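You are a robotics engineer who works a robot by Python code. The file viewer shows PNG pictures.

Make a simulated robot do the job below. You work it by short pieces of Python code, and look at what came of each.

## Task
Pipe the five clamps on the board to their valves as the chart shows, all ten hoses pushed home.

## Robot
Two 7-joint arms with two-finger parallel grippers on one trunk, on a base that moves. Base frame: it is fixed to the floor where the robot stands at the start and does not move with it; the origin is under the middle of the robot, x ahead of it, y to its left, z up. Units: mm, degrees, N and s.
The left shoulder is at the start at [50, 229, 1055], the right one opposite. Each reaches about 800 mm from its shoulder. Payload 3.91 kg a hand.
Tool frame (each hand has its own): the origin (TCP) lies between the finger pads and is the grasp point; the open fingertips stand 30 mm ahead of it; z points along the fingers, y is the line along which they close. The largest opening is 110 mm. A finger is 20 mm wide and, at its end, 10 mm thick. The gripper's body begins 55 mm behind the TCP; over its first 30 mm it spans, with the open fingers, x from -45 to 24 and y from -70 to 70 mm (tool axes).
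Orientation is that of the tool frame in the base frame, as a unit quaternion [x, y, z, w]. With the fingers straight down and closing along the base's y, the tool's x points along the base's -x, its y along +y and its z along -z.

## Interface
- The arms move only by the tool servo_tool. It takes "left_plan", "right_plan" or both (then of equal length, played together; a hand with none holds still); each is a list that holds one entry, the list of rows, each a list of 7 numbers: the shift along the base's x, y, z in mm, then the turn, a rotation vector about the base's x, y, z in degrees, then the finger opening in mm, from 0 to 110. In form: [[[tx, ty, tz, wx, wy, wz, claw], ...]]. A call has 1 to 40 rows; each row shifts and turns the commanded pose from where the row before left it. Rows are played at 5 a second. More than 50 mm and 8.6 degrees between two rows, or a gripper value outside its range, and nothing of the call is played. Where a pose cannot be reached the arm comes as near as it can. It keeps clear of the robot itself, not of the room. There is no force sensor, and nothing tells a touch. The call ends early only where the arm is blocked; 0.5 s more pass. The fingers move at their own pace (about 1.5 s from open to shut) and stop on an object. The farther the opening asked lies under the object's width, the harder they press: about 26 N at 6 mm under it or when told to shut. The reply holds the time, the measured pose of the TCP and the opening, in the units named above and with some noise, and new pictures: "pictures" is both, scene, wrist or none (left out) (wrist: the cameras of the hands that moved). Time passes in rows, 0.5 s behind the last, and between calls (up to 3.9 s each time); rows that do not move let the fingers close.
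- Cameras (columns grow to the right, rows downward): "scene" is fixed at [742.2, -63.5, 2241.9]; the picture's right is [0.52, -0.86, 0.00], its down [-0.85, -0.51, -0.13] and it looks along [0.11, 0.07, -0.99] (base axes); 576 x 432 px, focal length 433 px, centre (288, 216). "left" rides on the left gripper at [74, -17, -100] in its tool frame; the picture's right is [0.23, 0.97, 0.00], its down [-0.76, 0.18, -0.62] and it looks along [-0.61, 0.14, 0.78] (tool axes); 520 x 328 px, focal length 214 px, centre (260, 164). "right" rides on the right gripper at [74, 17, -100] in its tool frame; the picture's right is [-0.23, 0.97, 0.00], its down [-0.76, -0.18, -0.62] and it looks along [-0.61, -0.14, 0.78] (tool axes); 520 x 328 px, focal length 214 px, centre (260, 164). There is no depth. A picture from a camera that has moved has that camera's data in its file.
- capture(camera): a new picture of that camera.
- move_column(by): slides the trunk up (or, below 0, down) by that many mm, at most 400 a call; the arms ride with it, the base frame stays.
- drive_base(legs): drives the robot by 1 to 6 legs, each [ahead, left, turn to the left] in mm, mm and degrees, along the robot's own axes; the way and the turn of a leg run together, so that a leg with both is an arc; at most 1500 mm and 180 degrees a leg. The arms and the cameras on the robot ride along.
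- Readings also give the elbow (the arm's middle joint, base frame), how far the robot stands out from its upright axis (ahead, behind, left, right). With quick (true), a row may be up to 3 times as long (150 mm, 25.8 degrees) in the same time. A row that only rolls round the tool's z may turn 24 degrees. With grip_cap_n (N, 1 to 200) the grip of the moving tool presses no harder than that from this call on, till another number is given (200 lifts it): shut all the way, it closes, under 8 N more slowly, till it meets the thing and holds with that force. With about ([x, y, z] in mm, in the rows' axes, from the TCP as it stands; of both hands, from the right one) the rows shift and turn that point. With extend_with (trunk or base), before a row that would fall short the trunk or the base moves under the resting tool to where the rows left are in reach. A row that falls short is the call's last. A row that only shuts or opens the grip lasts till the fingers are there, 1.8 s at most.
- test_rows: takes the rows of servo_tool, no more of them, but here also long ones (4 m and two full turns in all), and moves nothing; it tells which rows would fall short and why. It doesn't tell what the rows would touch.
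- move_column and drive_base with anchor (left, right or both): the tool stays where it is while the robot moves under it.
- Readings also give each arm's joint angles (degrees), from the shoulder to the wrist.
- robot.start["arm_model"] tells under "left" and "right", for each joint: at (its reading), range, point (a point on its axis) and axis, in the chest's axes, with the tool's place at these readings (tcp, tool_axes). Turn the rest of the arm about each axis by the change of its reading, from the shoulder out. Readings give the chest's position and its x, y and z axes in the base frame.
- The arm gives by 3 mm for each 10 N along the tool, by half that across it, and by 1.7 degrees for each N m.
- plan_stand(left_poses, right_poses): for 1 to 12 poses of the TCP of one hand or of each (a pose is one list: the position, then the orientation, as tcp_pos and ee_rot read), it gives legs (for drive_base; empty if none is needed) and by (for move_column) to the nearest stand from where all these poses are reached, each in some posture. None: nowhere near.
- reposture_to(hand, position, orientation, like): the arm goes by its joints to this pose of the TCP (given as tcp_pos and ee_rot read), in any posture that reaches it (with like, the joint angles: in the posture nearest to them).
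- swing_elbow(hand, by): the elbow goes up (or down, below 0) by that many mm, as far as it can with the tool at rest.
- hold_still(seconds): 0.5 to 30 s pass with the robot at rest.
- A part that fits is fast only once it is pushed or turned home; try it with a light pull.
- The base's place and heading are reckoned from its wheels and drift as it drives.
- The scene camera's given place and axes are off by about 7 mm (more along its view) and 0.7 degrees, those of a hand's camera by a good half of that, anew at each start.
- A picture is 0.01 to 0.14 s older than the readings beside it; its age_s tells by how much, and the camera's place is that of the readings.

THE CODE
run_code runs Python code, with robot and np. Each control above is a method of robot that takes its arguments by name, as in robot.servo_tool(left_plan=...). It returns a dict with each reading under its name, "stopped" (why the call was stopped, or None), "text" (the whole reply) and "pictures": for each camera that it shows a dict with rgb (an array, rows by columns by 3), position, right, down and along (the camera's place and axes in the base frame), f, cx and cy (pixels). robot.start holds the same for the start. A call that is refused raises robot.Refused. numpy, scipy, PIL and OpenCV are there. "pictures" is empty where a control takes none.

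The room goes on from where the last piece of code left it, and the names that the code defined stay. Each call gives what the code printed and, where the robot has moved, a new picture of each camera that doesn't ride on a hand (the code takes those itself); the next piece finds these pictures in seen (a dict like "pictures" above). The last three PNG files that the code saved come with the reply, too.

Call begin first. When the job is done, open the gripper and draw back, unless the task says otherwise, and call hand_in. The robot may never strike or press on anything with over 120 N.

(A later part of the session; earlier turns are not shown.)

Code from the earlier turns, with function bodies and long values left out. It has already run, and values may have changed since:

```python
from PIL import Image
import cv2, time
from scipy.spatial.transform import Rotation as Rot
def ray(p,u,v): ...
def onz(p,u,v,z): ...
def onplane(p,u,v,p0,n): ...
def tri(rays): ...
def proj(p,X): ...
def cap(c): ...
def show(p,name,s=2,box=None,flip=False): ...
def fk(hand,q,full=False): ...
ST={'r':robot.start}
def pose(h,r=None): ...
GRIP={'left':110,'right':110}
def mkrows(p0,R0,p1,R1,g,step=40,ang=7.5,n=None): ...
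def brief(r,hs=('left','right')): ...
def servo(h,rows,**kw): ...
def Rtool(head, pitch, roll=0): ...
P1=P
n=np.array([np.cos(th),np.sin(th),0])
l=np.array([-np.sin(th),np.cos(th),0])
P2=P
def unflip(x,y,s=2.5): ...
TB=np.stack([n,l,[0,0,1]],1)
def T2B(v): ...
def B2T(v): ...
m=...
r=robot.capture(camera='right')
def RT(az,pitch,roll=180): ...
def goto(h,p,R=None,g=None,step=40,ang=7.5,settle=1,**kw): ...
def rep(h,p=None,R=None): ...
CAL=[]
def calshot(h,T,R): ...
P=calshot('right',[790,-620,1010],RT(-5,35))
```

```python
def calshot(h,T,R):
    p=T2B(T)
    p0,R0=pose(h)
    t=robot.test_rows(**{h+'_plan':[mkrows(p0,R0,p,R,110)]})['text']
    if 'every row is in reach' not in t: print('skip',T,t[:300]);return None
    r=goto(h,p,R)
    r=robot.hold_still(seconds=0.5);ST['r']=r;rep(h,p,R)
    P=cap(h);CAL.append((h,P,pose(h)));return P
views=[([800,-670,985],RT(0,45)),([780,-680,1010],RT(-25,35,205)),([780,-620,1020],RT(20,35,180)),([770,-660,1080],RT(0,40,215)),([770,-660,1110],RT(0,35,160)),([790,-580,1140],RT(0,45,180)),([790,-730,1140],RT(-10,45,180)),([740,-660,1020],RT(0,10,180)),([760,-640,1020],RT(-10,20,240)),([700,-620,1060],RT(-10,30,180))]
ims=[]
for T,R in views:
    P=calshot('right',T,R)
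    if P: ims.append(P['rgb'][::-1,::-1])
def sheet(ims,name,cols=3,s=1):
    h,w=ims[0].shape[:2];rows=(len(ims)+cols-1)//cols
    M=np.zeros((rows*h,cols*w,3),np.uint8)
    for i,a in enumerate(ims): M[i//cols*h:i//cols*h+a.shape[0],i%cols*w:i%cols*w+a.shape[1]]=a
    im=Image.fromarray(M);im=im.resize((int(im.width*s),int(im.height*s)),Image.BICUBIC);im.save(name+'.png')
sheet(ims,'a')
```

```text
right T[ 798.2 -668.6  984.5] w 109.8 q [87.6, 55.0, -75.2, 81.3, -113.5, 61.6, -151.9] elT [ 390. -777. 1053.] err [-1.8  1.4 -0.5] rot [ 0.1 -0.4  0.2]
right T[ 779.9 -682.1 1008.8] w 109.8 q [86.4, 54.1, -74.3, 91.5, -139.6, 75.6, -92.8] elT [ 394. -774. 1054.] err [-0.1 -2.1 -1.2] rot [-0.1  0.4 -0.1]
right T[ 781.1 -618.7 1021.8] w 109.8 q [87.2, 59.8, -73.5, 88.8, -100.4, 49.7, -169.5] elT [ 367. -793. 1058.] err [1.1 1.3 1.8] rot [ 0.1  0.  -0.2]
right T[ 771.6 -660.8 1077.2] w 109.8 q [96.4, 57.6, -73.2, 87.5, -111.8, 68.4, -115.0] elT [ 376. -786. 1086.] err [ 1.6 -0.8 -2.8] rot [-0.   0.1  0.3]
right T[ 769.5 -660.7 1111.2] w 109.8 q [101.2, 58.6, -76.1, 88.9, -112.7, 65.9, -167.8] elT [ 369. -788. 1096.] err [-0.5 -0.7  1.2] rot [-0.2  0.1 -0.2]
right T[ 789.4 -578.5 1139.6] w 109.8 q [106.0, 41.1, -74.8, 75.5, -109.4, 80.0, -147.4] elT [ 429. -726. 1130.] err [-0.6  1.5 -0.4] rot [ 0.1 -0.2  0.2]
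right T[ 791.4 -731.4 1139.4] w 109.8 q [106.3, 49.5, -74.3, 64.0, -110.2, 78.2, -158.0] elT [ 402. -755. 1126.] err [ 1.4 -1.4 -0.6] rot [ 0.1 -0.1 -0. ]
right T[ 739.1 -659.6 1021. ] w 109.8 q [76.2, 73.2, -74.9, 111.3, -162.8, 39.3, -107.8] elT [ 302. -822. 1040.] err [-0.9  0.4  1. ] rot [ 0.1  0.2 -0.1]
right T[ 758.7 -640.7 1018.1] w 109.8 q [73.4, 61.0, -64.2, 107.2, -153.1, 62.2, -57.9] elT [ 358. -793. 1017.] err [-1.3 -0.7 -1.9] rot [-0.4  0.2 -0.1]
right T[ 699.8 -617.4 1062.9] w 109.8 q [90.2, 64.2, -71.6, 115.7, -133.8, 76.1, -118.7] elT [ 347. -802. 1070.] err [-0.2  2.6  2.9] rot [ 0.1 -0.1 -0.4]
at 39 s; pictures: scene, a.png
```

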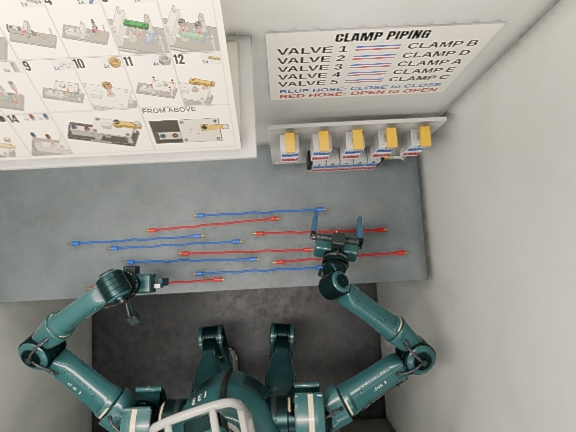

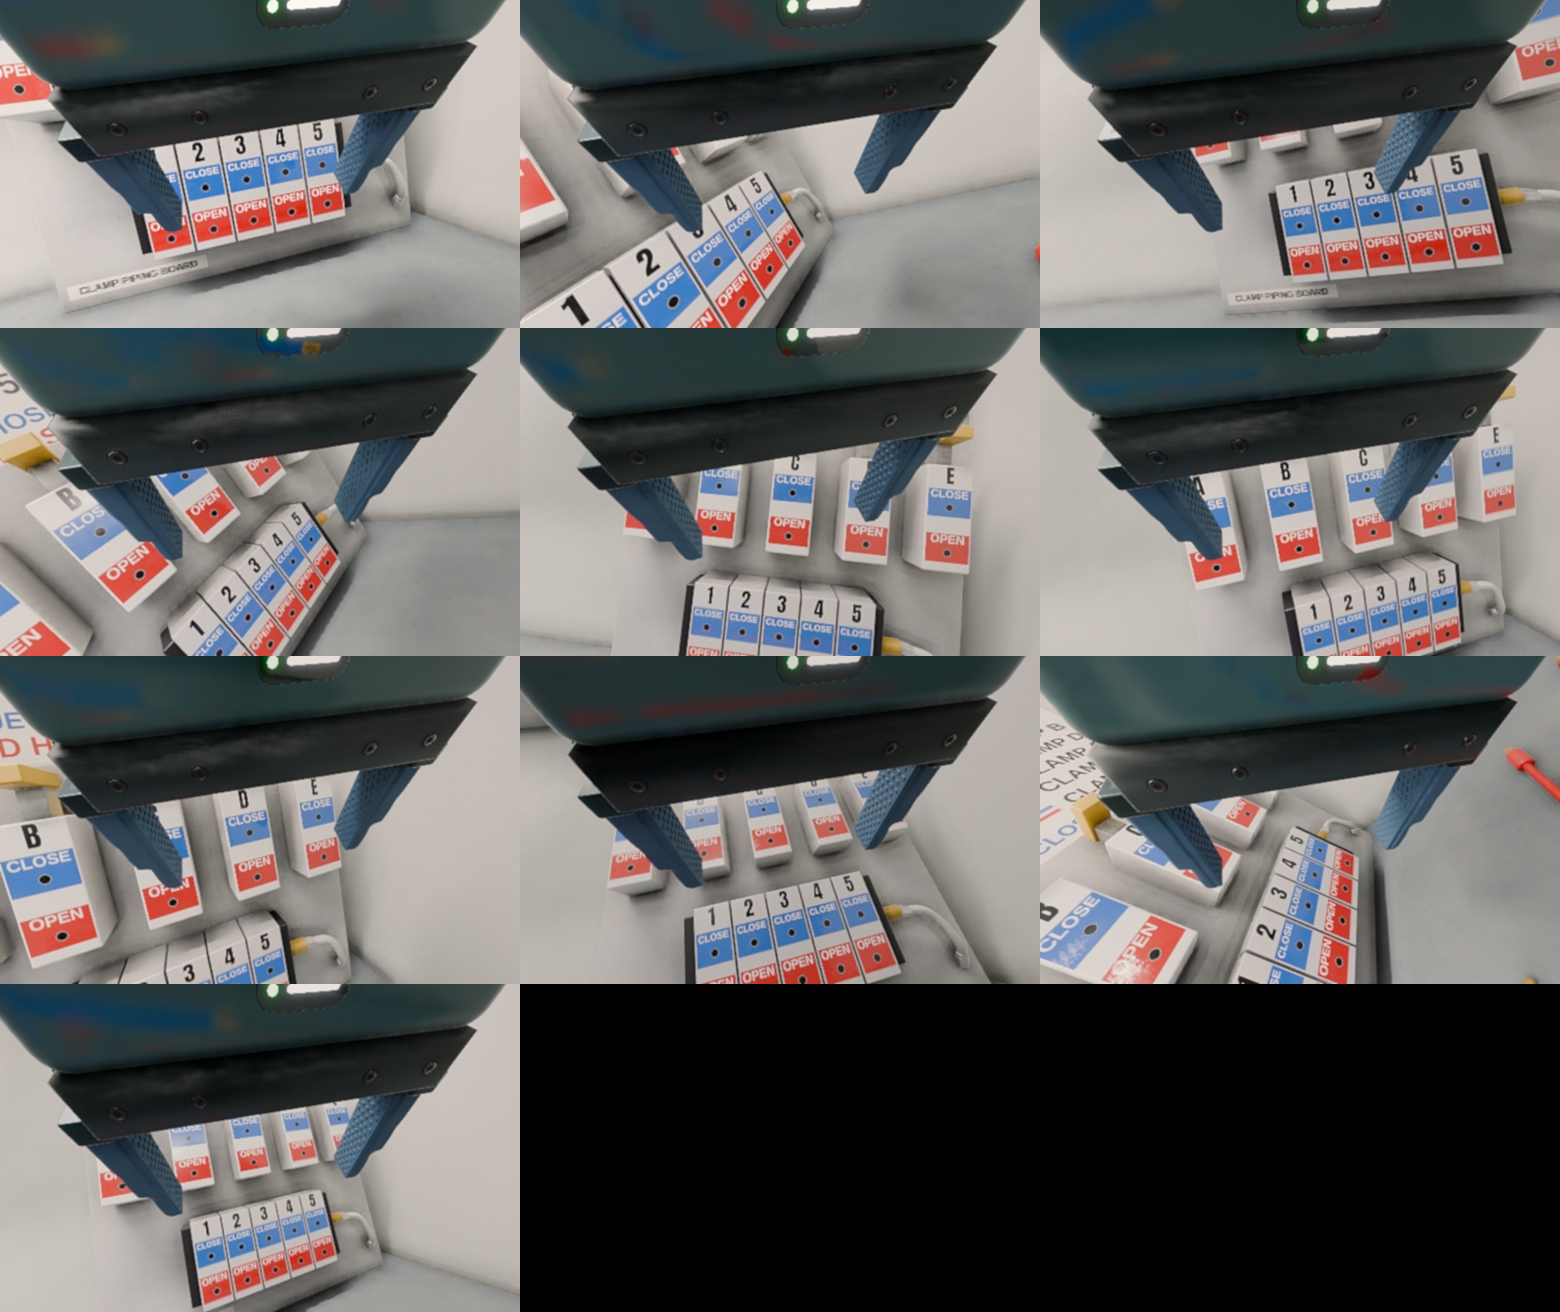

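```python
from scipy import ndimage as ndi
from scipy.optimize import least_squares
A_,B_=CAL[0][1],CAL[1][1]
for k,a,b in [('1b',(567,776),(535,579)),('5b',(889,676),(895,488)),('5r',(915,769),(916,582))]:
    x,e=tri([ray(A_,*unflip(*a)),ray(B_,*unflip(*b))]);print(k,B2T(x),np.round(e,1))
def dots(P):
    g=P['rgb'].astype(float).max(2)
    out=[]
    d=ndi.gaussian_filter(g,3.2)-ndi.gaussian_filter(g,1.3)
    mx=(d==ndi.maximum_filter(d,7))&(d>12)
    for v,u in zip(*np.nonzero(mx)):
        if u<8 or v<8 or u>511 or v>319: continue
        # colour ring check
        ok=0
        for rad in (5,7,9):
            t=np.linspace(0,2*np.pi,16,endpoint=False)
            c=P['rgb'][np.clip(np.round(v+rad*np.sin(t)).astype(int),0,327),np.clip(np.round(u+rad*np.cos(t)).astype(int),0,519)].astype(float)
            red=((c[:,0]-c[:,2]>50)&(c[:,0]>150)).mean();blue=((c[:,2]-c[:,0]>35)&(c[:,2]>150)).mean()
            if red>0.8: ok='r'
            if blue>0.8: ok='b'
        if not ok: continue
        dx=(d[v,u+1]-d[v,u-1])/2;dy=(d[v+1,u]-d[v-1,u])/2
        H=np.array([[d[v,u+1]-2*d[v,u]+d[v,u-1],(d[v+1,u+1]-d[v+1,u-1]-d[v-1,u+1]+d[v-1,u-1])/4],[0,d[v+1,u]-2*d[v,u]+d[v-1,u]]]);H[1,0]=H[0,1]
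        s=-np.linalg.solve(H,[dx,dy])
        if np.abs(s).max()>1: continue
        out.append((ok,u+s[0]+0.5,v+s[1]+0.5))
    return out
for c in CAL:
    D=dots(c[1]);print(len(D))
P=CAL[-1][1]
for c,u,v in dots(P): print(c,B2T(onplane(P,u,v,T2B([895,0,0]),n)))
```

```text
1b [ 888.24 -586.64  960.17] [0.5 0.5]
5b [ 890.08 -751.86  960.68] [0. 0.]
5r [ 891.88 -753.18  916.48] [0.3 0.3]
18
16
13
12
14
14
16
18
11
20
18
19
r [ 895.   -586.88  913.97]
r [ 895.   -628.87  914.07]
r [ 895.   -670.88  914.24]
r [ 895.   -691.44  916.45]
r [ 895.   -712.79  914.38]
b [ 895.   -586.89  958.13]
r [ 895.   -754.63  914.6 ]
b [ 895.   -607.66  961.83]
b [ 895.   -628.9   958.31]
b [ 895.   -649.46  961.29]
b [ 895.   -670.76  958.35]
b [ 895.   -712.63  958.55]
b [ 895.   -754.5   958.63]
r [ 895.   -582.51 1071.52]
r [ 895.   -670.57 1071.63]
r [ 895.   -758.32 1071.77]
b [ 895.   -670.37 1121.91]
b [ 895.   -758.12 1121.99]
b [ 895.   -845.68 1122.03]
at 39 s; pictures: none, as the robot has not moved
```

```python
PORT={}
for i in range(5):
    PORT[f'{i+1}r']=T2B([893,-586.8-42*i,914.5]);PORT[f'{i+1}b']=T2B([893,-586.8-42*i,958.5])
    PORT['ABCDE'[i]+'r']=T2B([893,-494.6-88*i,1071.6]);PORT['ABCDE'[i]+'b']=T2B([893,-494.6-88*i,1121.8])
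KEYS=list(PORT)
def camR(P): return np.stack([P['right'],P['down'],P['along']],1)
def corr(P,c):
    R=camR(P);U,_,Vt=np.linalg.svd(R);R=U@Vt
    R2=R@Rot.from_rotvec(np.radians(c[3:6])).as_matrix()
    Q=dict(P);Q['position']=np.array(P['position'])+R@c[:3];Q['right'],Q['down'],Q['along']=R2.T
    if len(c)>6: Q['f']=P['f']+c[6]
    return Q
def assoc(P,tol=5):
    D=dots(P);o={}
    for k in KEYS:
        uv=proj(P,PORT[k])
        c=[(np.hypot(u-uv[0],v-uv[1]),u,v) for cc,u,v in D if cc==k[1]]
        if c and min(c)[0]<tol: o[k]=np.array(min(c)[1:])
    return o
OBS=[assoc(c[1],6) for c in CAL];print([len(o) for o in OBS])
def res(x):
    c=x[:7];X=x[7:].reshape(-1,3);r=[]
    for (h,P,_),o in zip(CAL,OBS):
        Q=corr(P,c)
        for k,uv in o.items(): r+=list(proj(Q,X[KEYS.index(k)])-uv)
    r+=list(c[:3]/4*0.2)+list(c[3:6]/0.5*0.2)+[c[6]*0.2]
    r+=list((X-np.array([PORT[k] for k in KEYS])).ravel()*0.01)
    return np.array(r)
s=least_squares(res,np.r_[np.zeros(7),np.array([PORT[k] for k in KEYS]).ravel()],loss='soft_l1',f_scale=0.4)
print(s.x[:7],np.sqrt(np.mean(s.fun**2)))
X=s.x[7:].reshape(-1,3)
for k,x in zip(KEYS,X): print(k,B2T(x),sum(k in o for o in OBS))
for (h,P,_),o in zip(CAL,OBS):
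    Q=corr(P,s.x[:7]);e=np.array([proj(Q,X[KEYS.index(k)])-uv for k,uv in o.items()]);print(e.mean(0),e.std(0))
```

```text
[14, 10, 7, 7, 8, 9, 12, 13, 0, 12, 11, 16]
[ 0.94  3.51 -2.79  0.12  0.47  0.15  2.8 ] 0.38356489119356085
1r [ 881.77 -583.69  923.32] 3
1b [ 881.4  -583.58  965.57] 6
Ar [ 882.41 -494.41 1074.62] 2
Ab [ 893.  -494.6 1121.8] 0
2r [ 881.83 -623.49  923.83] 5
2b [ 881.34 -623.71  965.95] 9
Br [ 880.16 -579.86 1074.02] 6
Bb [ 879.72 -579.96 1121.76] 4
3r [ 880.71 -663.    924.53] 7
3b [ 881.83 -663.4   965.94] 11
Cr [ 881.41 -663.48 1074.12] 6
Cb [ 881.33 -663.43 1122.01] 6
4r [ 881.52 -702.99  924.61] 9
4b [ 882.17 -703.31  966.1 ] 11
Dr [ 882.61 -747.17 1074.2 ] 7
Db [ 885.12 -748.15 1123.01] 3
5r [ 881.62 -742.34  925.05] 8
5b [ 882.99 -743.38  966.02] 10
Er [ 883.9  -830.66 1074.38] 3
Eb [ 884.31 -831.1  1121.94] 3
[ 0.06 -1.01] [0.29 0.43]
[0.09 0.3 ] [0.16 0.09]
[-0.76 -0.65] [0.24 0.16]
[0.16 0.05] [0.28 0.57]
[ 0.14 -0.02] [0.21 0.07]
[0.23 0.12] [0.14 0.15]
[ 0.04 -0.15] [0.24 0.13]
[-0.14  0.33] [0.09 0.24]
code12:35: RuntimeWarning: Mean of empty slice.
  Q=corr(P,s.x[:7]);e=np.array([proj(Q,X[KEYS.index(k)])-uv for k,uv in o.items()]);print(e.mean(0),e.std(0))
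numpy/_core/_methods.py:144: RuntimeWarning: invalid value encountered in scalar divide
  ret = ret.dtype.type(ret / rcount)
numpy/_core/_methods.py:222: RuntimeWarning: Degrees of freedom <= 0 for slice
  ret = _var(a, axis=axis, dtype=dtype, out=out, ddof=ddof,
numpy/_core/_methods.py:180: RuntimeWarning: invalid value encountered in divide
  arrmean = um.true_divide(arrmean, div, out=arrmean,
numpy/_core/_methods.py:214: RuntimeWarning: invalid value encountered in scalar divide
  ret = ret.dtype.type(ret / rcount)
nan nan
[-0.14  0.59] [0.32 0.22]
[-0.19 -0.06] [0.2  0.24]
[ 0.12 -0.07] [0.16 0.12]
at 39 s; pictures: none, as the robot has not moved
```

```python
cR=s.x[:7].copy()
for i in range(5):
    PORT[f'{i+1}r']=T2B([881.6,-583.5-40*i,924.4]);PORT[f'{i+1}b']=T2B([881.6,-583.5-40*i,966])
    PORT['ABCDE'[i]+'r']=T2B([881.6,-495.5-84*i,1074]);PORT['ABCDE'[i]+'b']=T2B([881.6,-495.5-84*i,1122])
for it in range(2):
    OBS=[assoc(corr(c[1],cR),5 if it==0 else 2.5) for c in CAL];print([len(o) for o in OBS])
    s=least_squares(res,np.r_[cR,np.array([PORT[k] for k in KEYS]).ravel()],loss='soft_l1',f_scale=0.4)
    cR=s.x[:7].copy();X=s.x[7:].reshape(-1,3)
    for k,x in zip(KEYS,X): PORT[k]=x
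print(s.x[:7],np.sqrt(np.mean(s.fun**2)))
for k,x in zip(KEYS,X): print(k,B2T(x),sum(k in o for o in OBS))
for (h,P,_),o in zip(CAL,OBS):
    Q=corr(P,s.x[:7]);e=np.array([proj(Q,X[KEYS.index(k)])-uv for k,uv in o.items()]);print(e.mean(0),e.std(0))
```

```text
[14, 10, 10, 7, 11, 13, 12, 15, 8, 14, 11, 16]
[14, 10, 10, 7, 11, 13, 12, 15, 8, 14, 11, 16]
[ 1.33  3.33 -2.52  0.04  0.4   0.16  2.46] 0.41762731873149656
1r [ 878.4  -583.7   925.12] 4
1b [ 881.   -583.52  965.84] 7
Ar [ 878.54 -495.92 1074.29] 4
Ab [ 881.6 -495.5 1122. ] 0
2r [ 880.04 -623.06  924.75] 6
2b [ 880.75 -623.47  966.41] 11
Br [ 879.1  -579.66 1074.4 ] 8
Bb [ 881.15 -579.83 1121.93] 6
3r [ 880.68 -662.95  924.72] 7
3b [ 881.74 -663.3   966.14] 11
Cr [ 881.43 -663.47 1074.25] 7
Cb [ 881.17 -663.36 1122.16] 6
4r [ 882.3  -703.32  924.21] 10
4b [ 882.09 -703.22  966.27] 11
Dr [ 882.34 -747.13 1074.31] 8
Db [ 882.69 -747.25 1122.15] 4
5r [ 882.79 -743.18  924.32] 10
5b [ 882.86 -743.22  966.21] 12
Er [ 884.28 -830.94 1073.97] 5
Eb [ 883.65 -830.79 1121.93] 4
[ 0.02 -1.09] [0.28 0.4 ]
[0.07 0.33] [0.18 0.14]
[-0.73 -0.6 ] [0.25 0.22]
[ 0.16 -0.08] [0.37 0.56]
[0.17 0.07] [0.32 0.12]
[0.07 0.19] [0.3  0.23]
[ 0.02 -0.2 ] [0.25 0.13]
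[-0.1   0.29] [0.12 0.19]
[0.14 0.02] [0.43 0.1 ]
[0.03 0.75] [0.34 0.3 ]
[-0.14 -0.24] [0.39 0.41]
[ 0.13 -0.14] [0.13 0.12]
at 39 s; pictures: none, as the robot has not moved
```

```python
def grid(g):
    # g: n,l,z,yaw, pv, pc, z2,z3,z4, dn_clamp, dl_clamp
    a=np.radians(33.7+g[3]);nn=np.array([np.cos(a),np.sin(a),0]);ll=np.array([-np.sin(a),np.cos(a),0]);o=T2B(g[:3]);ez=np.array([0,0,1.])
    D={}
    for i in range(5):
        D[f'{i+1}r']=o-ll*g[4]*(i-2);D[f'{i+1}b']=D[f'{i+1}r']+ez*g[6]
        b=o-ll*(g[5]*(i-2)-g[10])+nn*g[9]
        D['ABCDE'[i]+'r']=b+ez*g[7];D['ABCDE'[i]+'b']=b+ez*g[8]
    return D
def projk(P,X,k1=0):
    d=np.array(X,float)-np.array(P['position']);z=d@np.array(P['along'])
    x=(d@np.array(P['right']))/z;y=(d@np.array(P['down']))/z;s=1+k1*(x*x+y*y)
    return np.stack([P['cx']+P['f']*x*s,P['cy']+P['f']*y*s],-1)
def res2(x):
    c=x[:7];k1=x[7];g=x[8:19];V=x[19:].reshape(-1,6);D=grid(g);r=[]
    for (h,P,_),o,v in zip(CAL,OBS,V):
        Q=corr(corr(P,c),v)
        r+=list((projk(Q,[D[k] for k in o],k1)-np.array(list(o.values()))).ravel()/0.15)
        r+=list(v[:3]/0.5)+list(v[3:]/0.12)
    r+=list(c[:3]/3)+list(c[3:6]/0.4)+[c[6]/3]
    return np.array(r)
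g0=[881.5,-663.3,924.4,0.8,40,84,42,150,198,0,0]
s=least_squares(res2,np.r_[cR,0,g0,np.zeros(6*len(CAL))],loss='soft_l1',f_scale=1.5)
print(s.x[:7],'k1',round(s.x[7],4),s.x[8:19],np.sqrt(np.mean(s.fun**2)))
print(s.x[19:].reshape(-1,6))
C=np.linalg.inv(s.jac.T@s.jac);print(np.sqrt(np.diag(C))[:19])
```

```text
[ 2.21  2.77 -3.43 -0.11  0.12  0.16  2.85] k1 -0.0006 [ 882.2  -663.81  923.77    0.55   40.12   83.98   42.16  150.39  198.32   -0.56   -0.05] 1.2828515057238106
[[ 0.5  -0.77 -0.54  0.05 -0.1   0.11]
 [ 0.26  0.43 -0.47 -0.02 -0.05  0.07]
 [-1.36 -0.59  0.1   0.04  0.02  0.09]
 [-0.19  0.24 -0.32 -0.03  0.02 -0.06]
 [ 0.09  0.46 -0.27  0.06  0.04  0.  ]
 [ 0.13  0.14  1.18 -0.    0.03  0.01]
 [-0.19 -0.3   0.35  0.01  0.01 -0.03]
 [ 0.09  0.25  0.2  -0.05  0.02 -0.03]
 [ 0.25 -0.01 -0.28 -0.07 -0.12 -0.03]
 [-0.32  0.03  0.67 -0.08  0.07 -0.06]
 [-0.05  0.19 -0.27  0.04  0.03 -0.11]
 [ 0.23 -0.24  0.07  0.04  0.03  0.05]]
[0.57 0.78 1.05 0.09 0.11 0.04 0.6  0.   0.8  0.59 0.8  0.12 0.13 0.27 0.15 0.48 0.63 0.23 0.06]
at 39 s; pictures: none, as the robot has not moved
```

```python
cR=s.x[:7].copy();G=s.x[8:19].copy();PORT=grid(G)
CALR=list(CAL);OBSR=list(OBS)
goto('right',T2B([600,-680,1060]),RT(0,45));rep('right')
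CAL=[]
views=[([640,-300,1080],RT(-35,45)),([720,-420,1060],RT(-35,30)),([770,-500,1020],RT(-45,30)),([770,-500,1090],RT(-30,30,150)),([770,-480,1030],RT(-50,30,210)),([760,-470,1120],RT(-20,40,190)),([780,-480,990],RT(-60,20,170)),([700,-420,1020],RT(-50,15,140))]
ims=[]
for T,R in views:
    P=calshot('left',T,R)
    if P: ims.append(P['rgb'][::-1,::-1])
sheet(ims,'a')
```

```text
right T[ 602.4 -680.8 1059.1] w 109.8 q [91.3, 84.4, -63.6, 120.7, -102.0, 77.0, -143.9] elT [ 240. -842. 1066.]
left T[ 640.2 -300.1 1080.9] w 109.9 q [105.6, 29.5, -77.8, 107.1, -103.2, 73.3, -132.1] elT [ 470.   60. 1135.] err [ 0.2 -0.1  0.9] rot [0.  0.3 0.1]
left T[ 719.  -422.1 1055.3] w 109.9 q [98.9, 10.4, -83.5, 87.6, -127.4, 56.9, -125.5] elT [ 506.  -41. 1104.] err [-1.  -2.1 -4.7] rot [ 0.2 -0.5 -0.2]
left T[ 770.5 -499.8 1022.8] w 109.9 q [94.6, -5.2, -84.0, 58.6, -115.0, 41.8, -149.6] elT [ 507. -125. 1082.] err [0.5 0.2 2.8] rot [-0.   0.2  0.3]
left T[ 768.4 -500.  1091.1] w 109.9 q [100.8, -11.3, -78.7, 53.9, -125.3, 56.2, -105.4] elT [ 497. -154. 1114.] err [-1.6  0.   1.1] rot [-0.1  0.2 -0.3]
skip [770, -480, 1030] left hand would fall short: row 10 (row 10: joint 7 at its end (1 is at the shoulder); short by 6.0 mm and 7.0 degrees; another posture of the arm reaches the last pose; with extend_with the robot looks for a place from which the rows are in reach)
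left T[ 760.9 -470.2 1118.9] w 109.9 q [109.6, -13.9, -81.3, 46.1, -112.8, 68.7, -144.6] elT [ 479. -170. 1157.] err [ 0.9 -0.2 -1.1] rot [-0.3  0.1 -0.2]
skip [780, -480, 990] left hand would fall short: row 6 (row 6: joint 7 at its end (1 is at the shoulder); short by 4.0 mm and 1.0 degrees; another posture of the arm reaches the last pose; with extend_with the robot looks for a place from which the rows are in reach)
left T[ 700.7 -418.8 1023.3] w 109.9 q [78.0, 17.8, -72.7, 97.7, -144.0, 40.5, -96.0] elT [497.  -1. 994.] err [0.7 1.2 3.3] rot [-0.  -0.2  0.4]
at 52 s; pictures: scene, a.png
```

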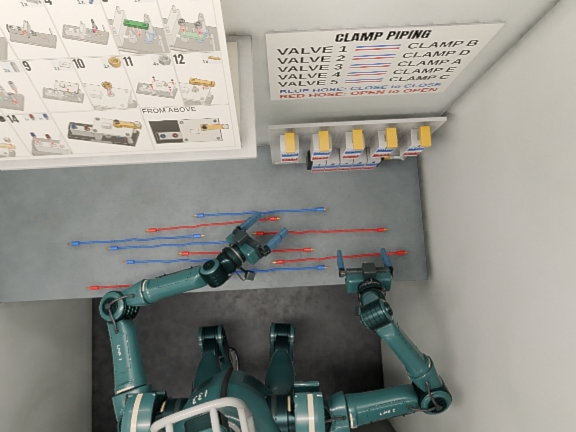

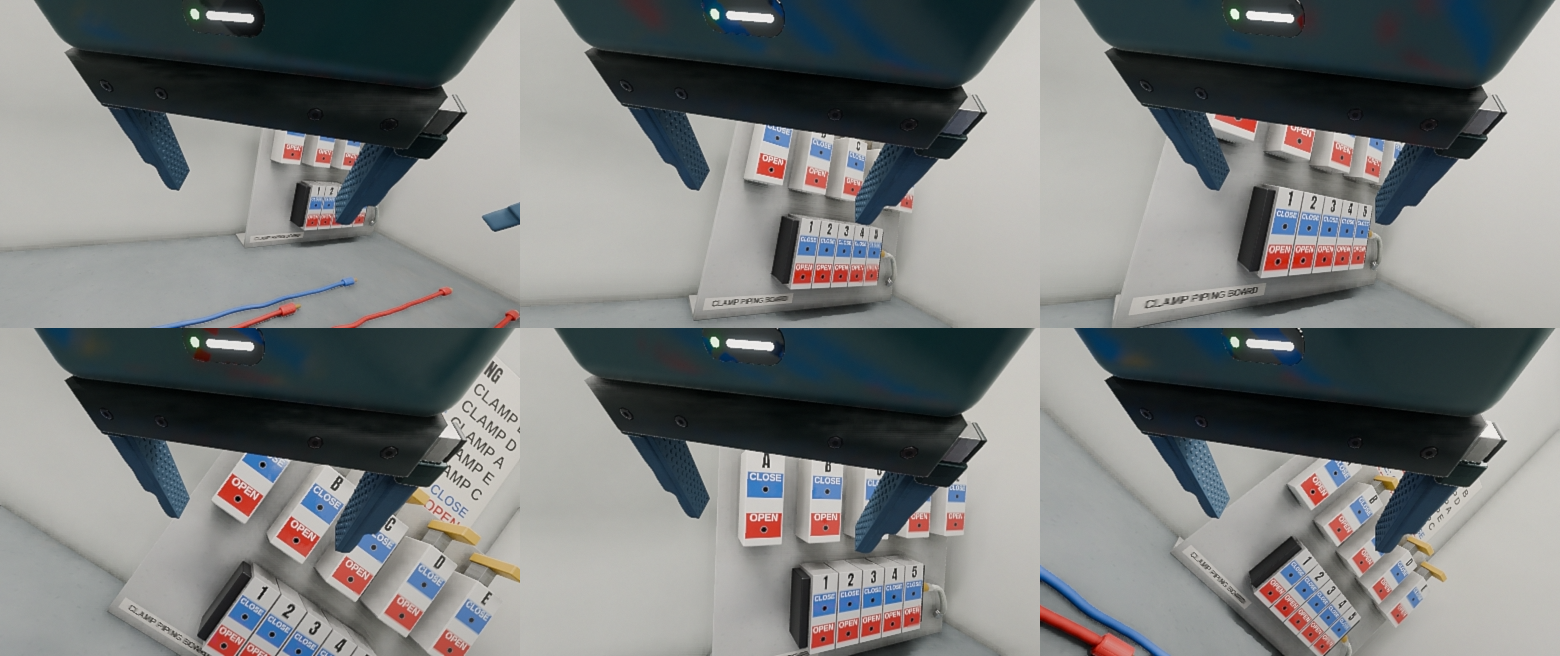

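```python
r=robot.swing_elbow(hand='right',by=-130);ST['r']=r;rep('right')
CALL=list(CAL)
cL=np.zeros(7)
def res3(x):
    c=x[:7];V=x[7:].reshape(-1,6);r=[]
    for (h,P,_),o,v in zip(CALL,OBSL,V):
        Q=corr(corr(P,c),v)
        if o: r+=list((proj(Q,[PORT[k] for k in o])-np.array(list(o.values()))).ravel()/0.2)
        r+=list(v[:3]/0.6)+list(v[3:]/0.12)
    r+=list(c[:3]/3)+list(c[3:6]/0.4)+[c[6]/3]
    return np.array(r)
for tol in (6,3):
    OBSL=[assoc(corr(c[1],cL),tol) for c in CALL];print([len(o) for o in OBSL])
    s=least_squares(res3,np.r_[cL,np.zeros(6*len(CALL))],loss='soft_l1',f_scale=1.5);cL=s.x[:7].copy()
print(cL,np.sqrt(np.mean(s.fun**2)));print(s.x[7:].reshape(-1,6))
CC={'left':cL,'right':cR}
def cam(h): return corr(cap(h),CC[h])
goto('left',T2B([700,-420,1230]),RT(-30,10));rep('left')
P=cam('left');show(P,'a',2.5,flip=True)
```

```text
right T[ 603.1 -682.4 1058.9] w 109.8 q [45.6, 53.8, 1.9, 119.8, -120.8, 109.0, -156.2] elT [ 340. -783.  940.]
[2, 16, 14, 7, 10, 19]
[2, 16, 14, 12, 17, 19]
[-4.12 -2.54 -6.44 -0.24 -0.13  0.39 -0.48] 0.5247143814929528
[[-0.29 -0.11 -0.03  0.03 -0.09  0.01]
 [-0.38  0.27  0.56 -0.09 -0.03  0.03]
 [ 0.21 -0.12 -0.5   0.03 -0.01  0.14]
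 [ 0.83  0.02 -0.4   0.01  0.02 -0.05]
 [-1.27  0.35  0.62 -0.04  0.08 -0.04]
 [ 0.48 -0.54 -0.33  0.03  0.01 -0.03]]
left T[ 702.  -419.7 1230.2] w 109.9 q [110.3, 9.2, -75.9, 86.6, -136.4, 59.6, -117.7] elT [ 491.  -46. 1168.]
at 56 s; pictures: scene, a.png
```

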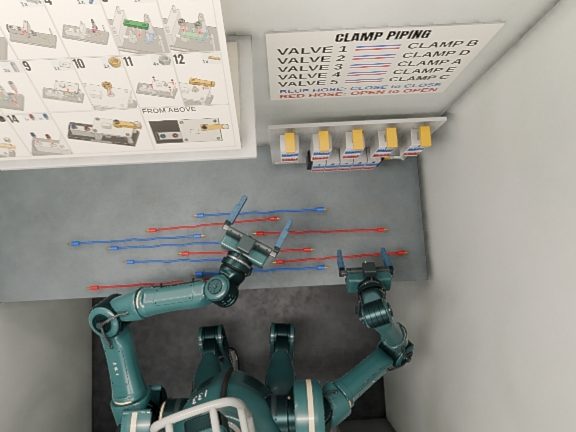

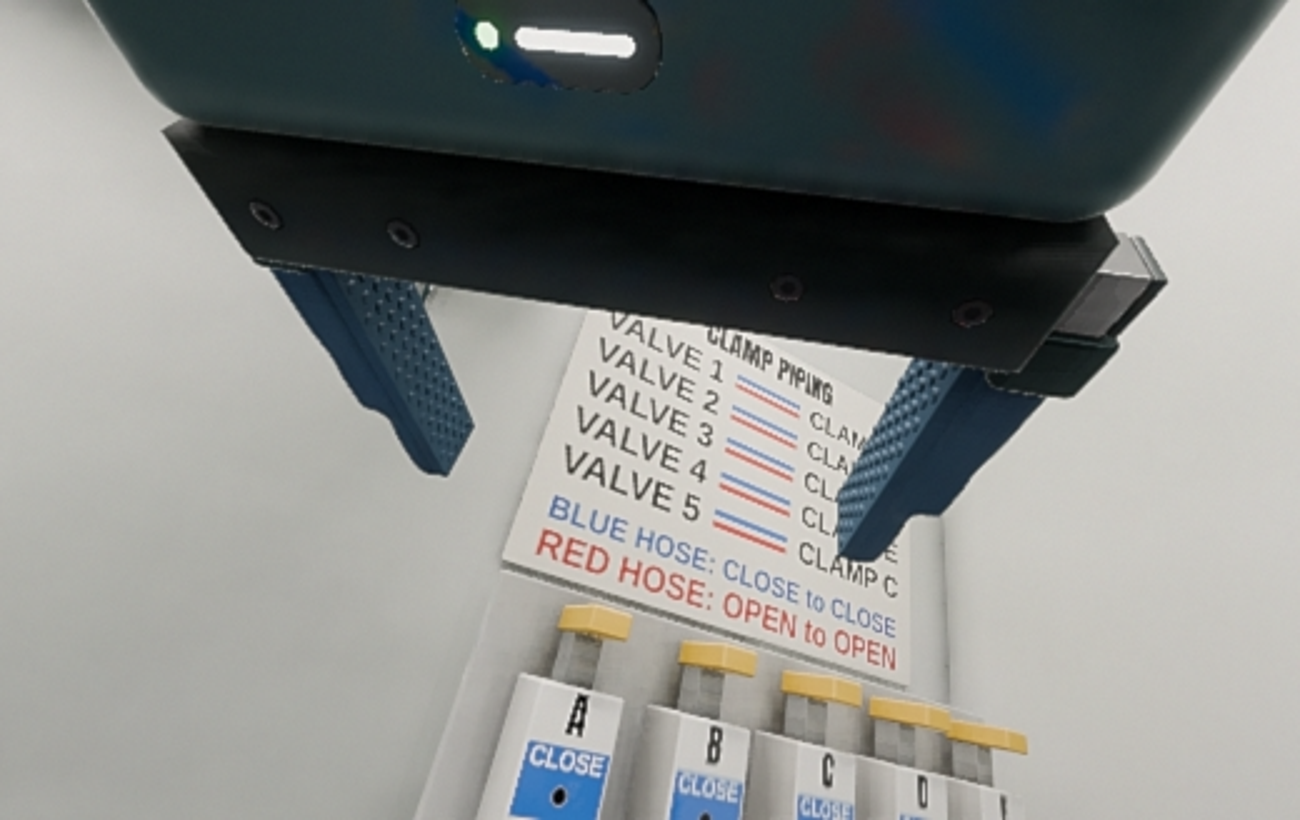

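```python
goto('left',T2B([700,-420,1240]),RT(-45,5));rep('left')
P=cam('left');show(P,'a',4,box=(140,20,400,230),flip=True)
PCH=P
# view of the right gripper from the side
goto('left',T2B([600,-380,1080]),RT(-85,25));rep('left')
P=cam('left');show(P,'b',2.5,flip=True);PG1=P;PG1r=pose('right')
```

```text
left T[ 697.7 -421.2 1239. ] w 109.9 q [105.0, 14.6, -72.2, 88.6, -131.5, 43.1, -128.5] elT [ 493.  -16. 1141.]
left T[ 601.1 -379.1 1080.5] w 109.9 q [140.6, 17.0, -136.5, 100.9, -137.3, -29.9, -99.4] elT [ 407.    3. 1279.]
at 60 s; pictures: scene, a.png, b.png
```

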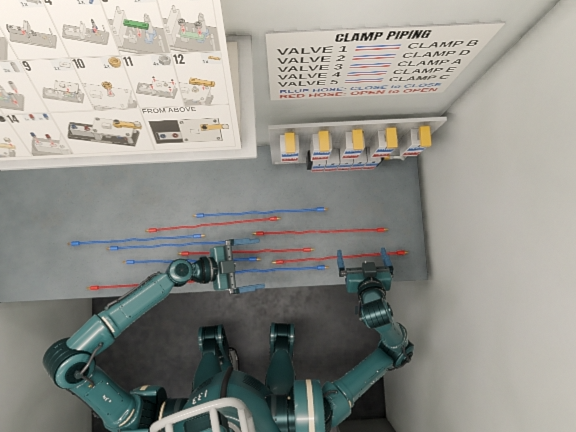

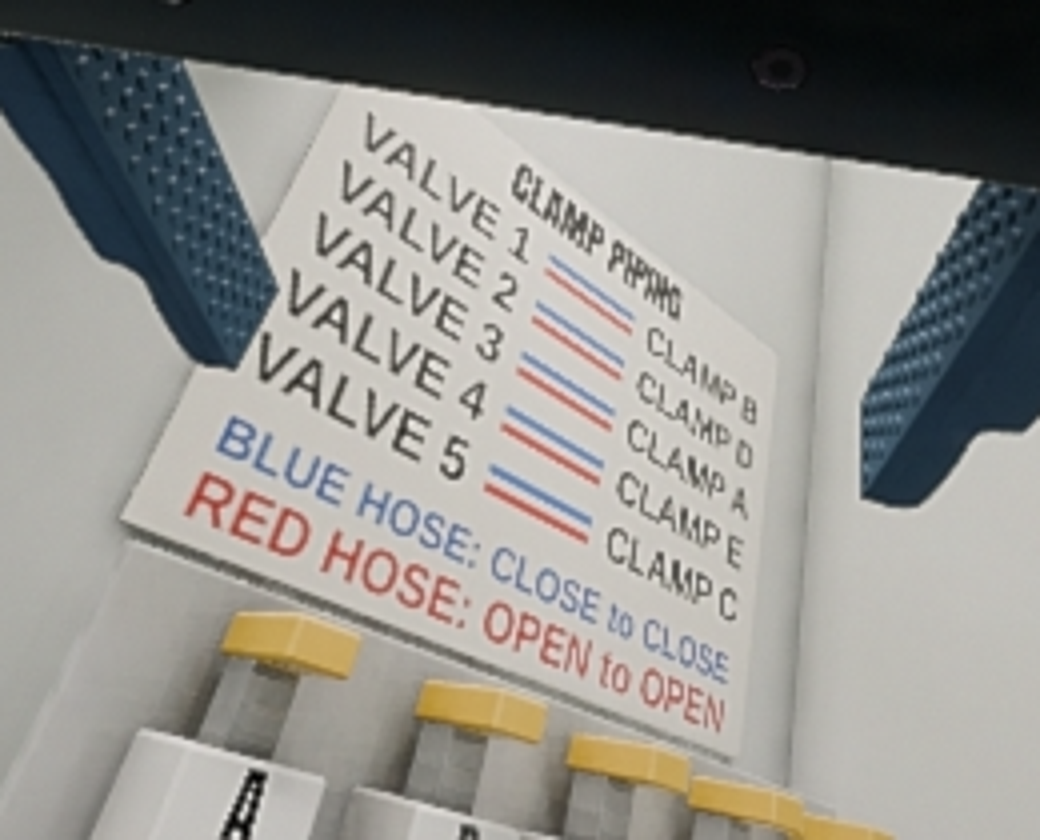

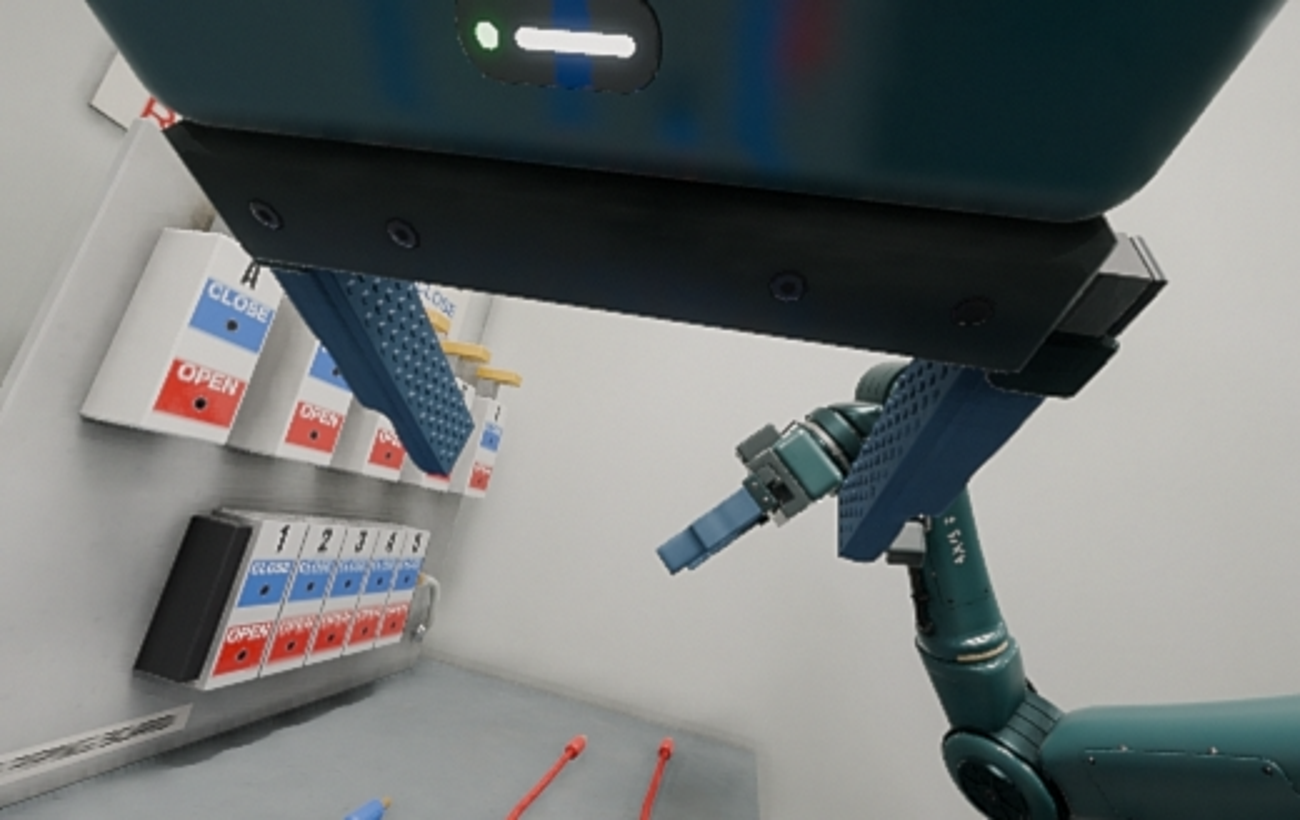

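```python
goto('right',T2B([690,-560,1010]),RT(0,50),g=14,settle=8);rep('right')
P=cam('left');show(P,'a',2.5,flip=True);PG2=P;PG2r=pose('right')
def ortho(P,o,ex,ey,xr,yr,s=4,grid=10,name=None):
    # image of plane o+x*ex+y*ey ; x right, y up
    xs=np.arange(xr[0],xr[1],1/s)+0.5/s;ys=np.arange(yr[1],yr[0],-1/s)-0.5/s
    X=np.array(o)+xs[None,:,None]*np.array(ex)+ys[:,None,None]*np.array(ey)
    uv=proj(P,X)-0.5
    behind=((X-P['position'])@np.array(P['along']))<1
    uv[behind]=-100
    im=cv2.remap(P['rgb'],uv[...,0].astype(np.float32),uv[...,1].astype(np.float32),cv2.INTER_CUBIC)
    if grid:
        ov=im.copy()
        for x in range(int(np.ceil(xr[0]/grid))*grid,int(xr[1]),grid):
            c=int(round((x-xr[0])*s));cv2.line(ov,(c,0),(c,im.shape[0]),(0,255,0) if x else (255,255,0),1)
        for y in range(int(np.ceil(yr[0]/grid))*grid,int(yr[1]),grid):
            c=int(round((yr[1]-y)*s));cv2.line(ov,(0,c),(im.shape[1],c),(0,255,0) if y else (255,255,0),1)
        im=cv2.addWeighted(im,0.7,ov,0.3,0)
        k=grid*max(1,int(np.ceil(38/(grid*s))))
        for x in range(int(np.ceil(xr[0]/k))*k,int(xr[1]),k): cv2.putText(im,str(x),(int((x-xr[0])*s)+1,11),0,0.38,(255,0,255),1)
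        for y in range(int(np.ceil(yr[0]/k))*k,int(yr[1]),k): cv2.putText(im,str(y),(1,int((yr[1]-y)*s)-2),0,0.38,(255,0,255),1)
    if name: Image.fromarray(im).save(name+'.png')
    return im
p,R=pose('right')
ortho(P,p+R[:,1]*10,-R[:,2],-R[:,0],(-50,180),(-120,70),5,10,'b');
```

```text
right T[ 691.4 -559.  1011.4] w 13.4 q [65.1, 43.9, -36.9, 109.5, -129.4, 100.3, -139.8] elT [ 411. -741.  971.]
at 63 s; pictures: scene, a.png, b.png
```

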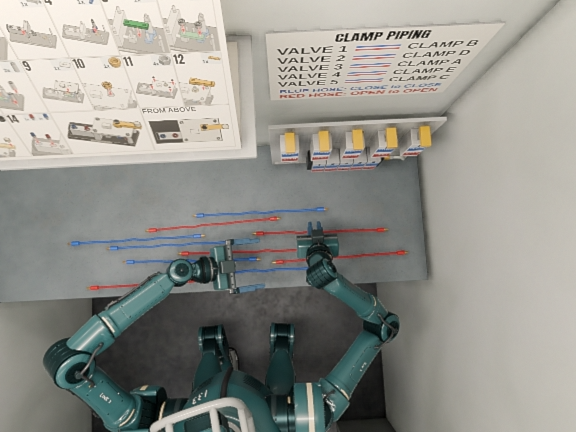

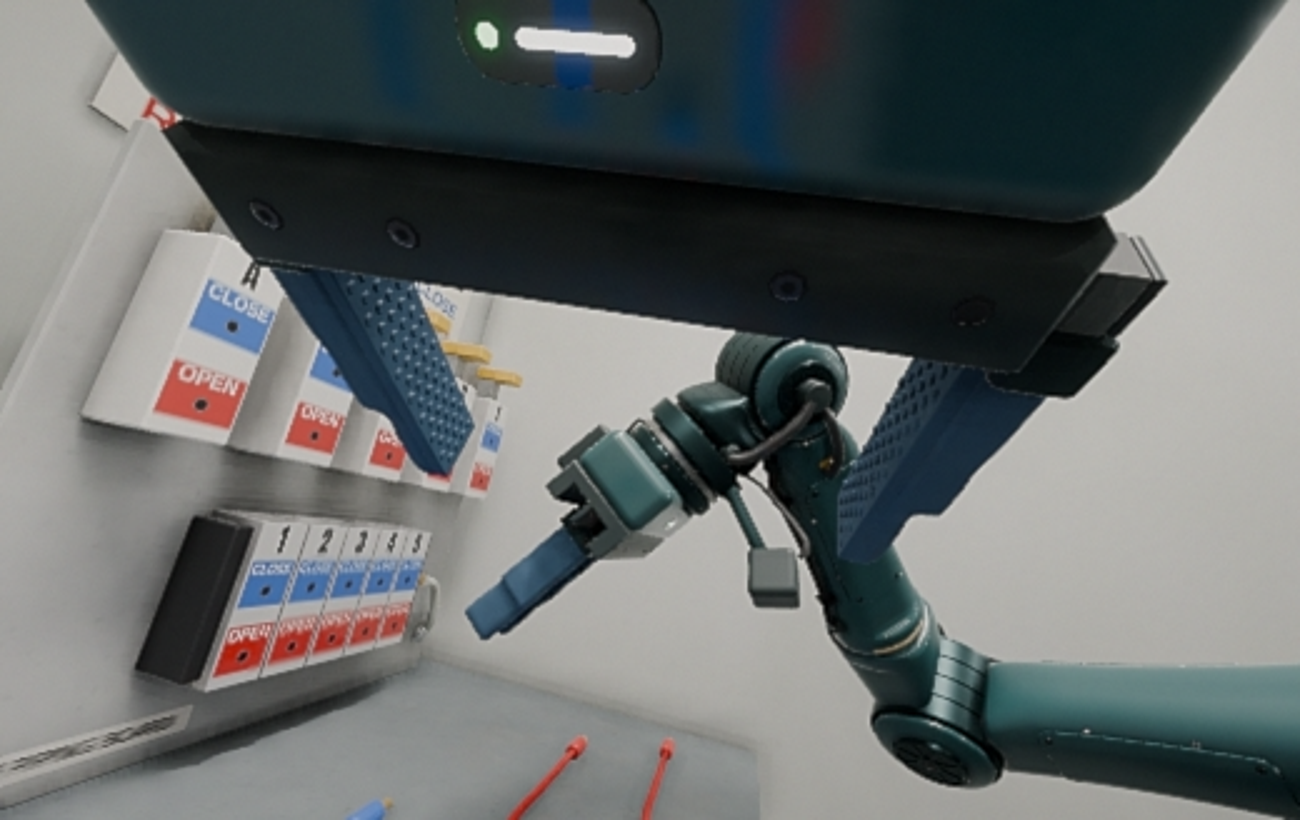

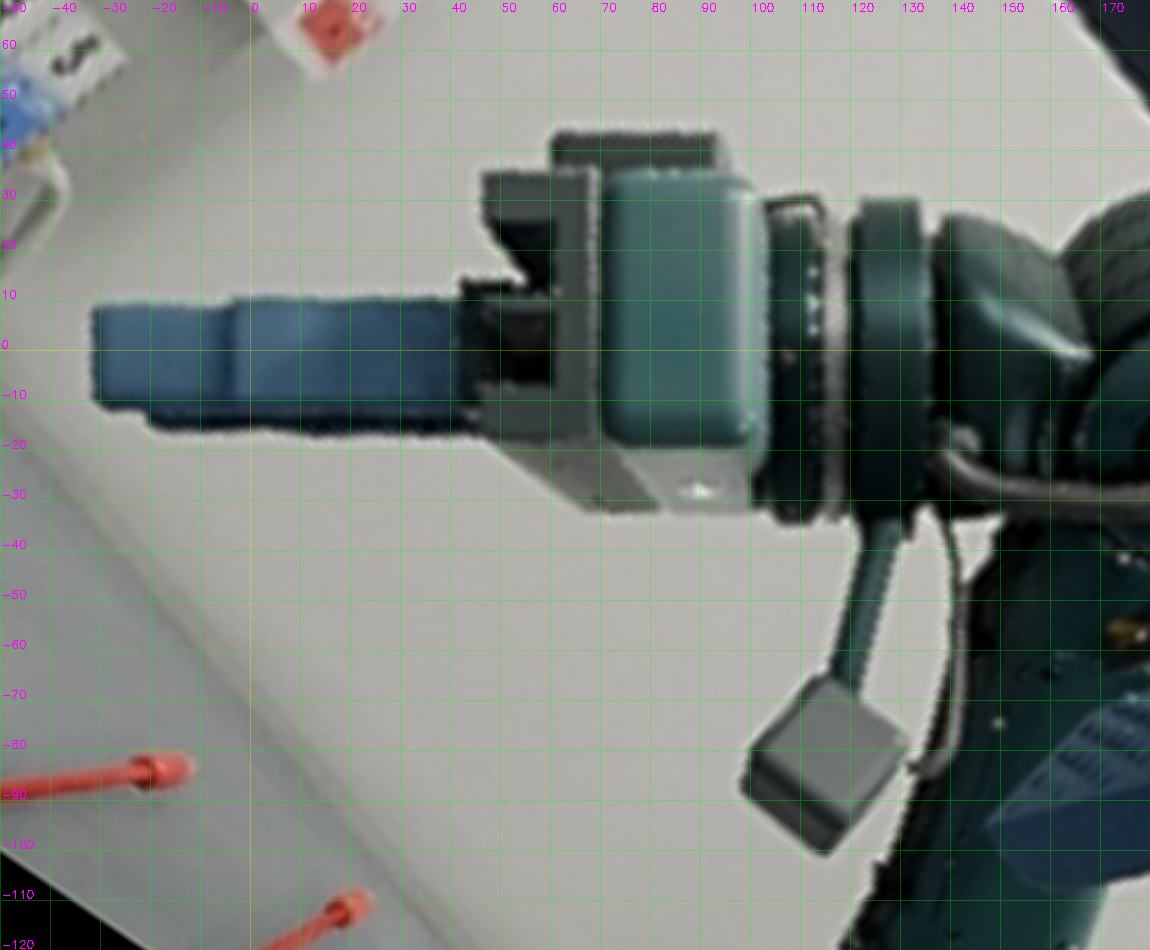

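```python
goto('right',T2B([640,-680,1060]),RT(0,50));rep('right')
V=[]
for T,R in [([740,-400,960],RT(-70,65)),([750,-420,910],RT(-70,80)),([690,-410,915],RT(-45,65))]:
    goto('left',T2B(T),R);rep('left');robot.hold_still(seconds=0.5);V.append(cam('left'))
sheet([v['rgb'][::-1,::-1] for v in V],'a',2,1.5)
ez=np.array([0,0,1.])
def top(P,nr,lr,z=835,s=4,grid=10,name=None):
    # x = -l (to the right), y = n
    return ortho(P,[0,0,z],-l,n,(-lr[1],-lr[0]),nr,s,grid,name)
sheet([top(v,(690,800),(-470,-340),835,5) for v in V],'b',2)
```

```text
right T[ 637.5 -681.1 1060.2] w 13.4 q [61.8, 63.3, -22.9, 110.1, -112.5, 98.8, -151.9] elT [ 330. -808. 1002.]
left T[ 691.1 -393.  1002.6] w 109.9 q [133.9, -4.8, -147.0, 73.5, -163.6, -40.4, -61.9] elT [ 434. -112. 1256.]
left T[ 690.9 -393.5  999.8] w 109.9 q [133.8, -5.0, -146.9, 73.5, -163.4, -39.9, -62.0] elT [ 435. -114. 1256.]
left T[ 690.3 -396.   996.9] w 109.9 q [134.0, -5.2, -147.1, 74.6, -163.0, -38.5, -61.4] elT [ 436. -114. 1255.]
at 68 s; pictures: scene, a.png, b.png
```

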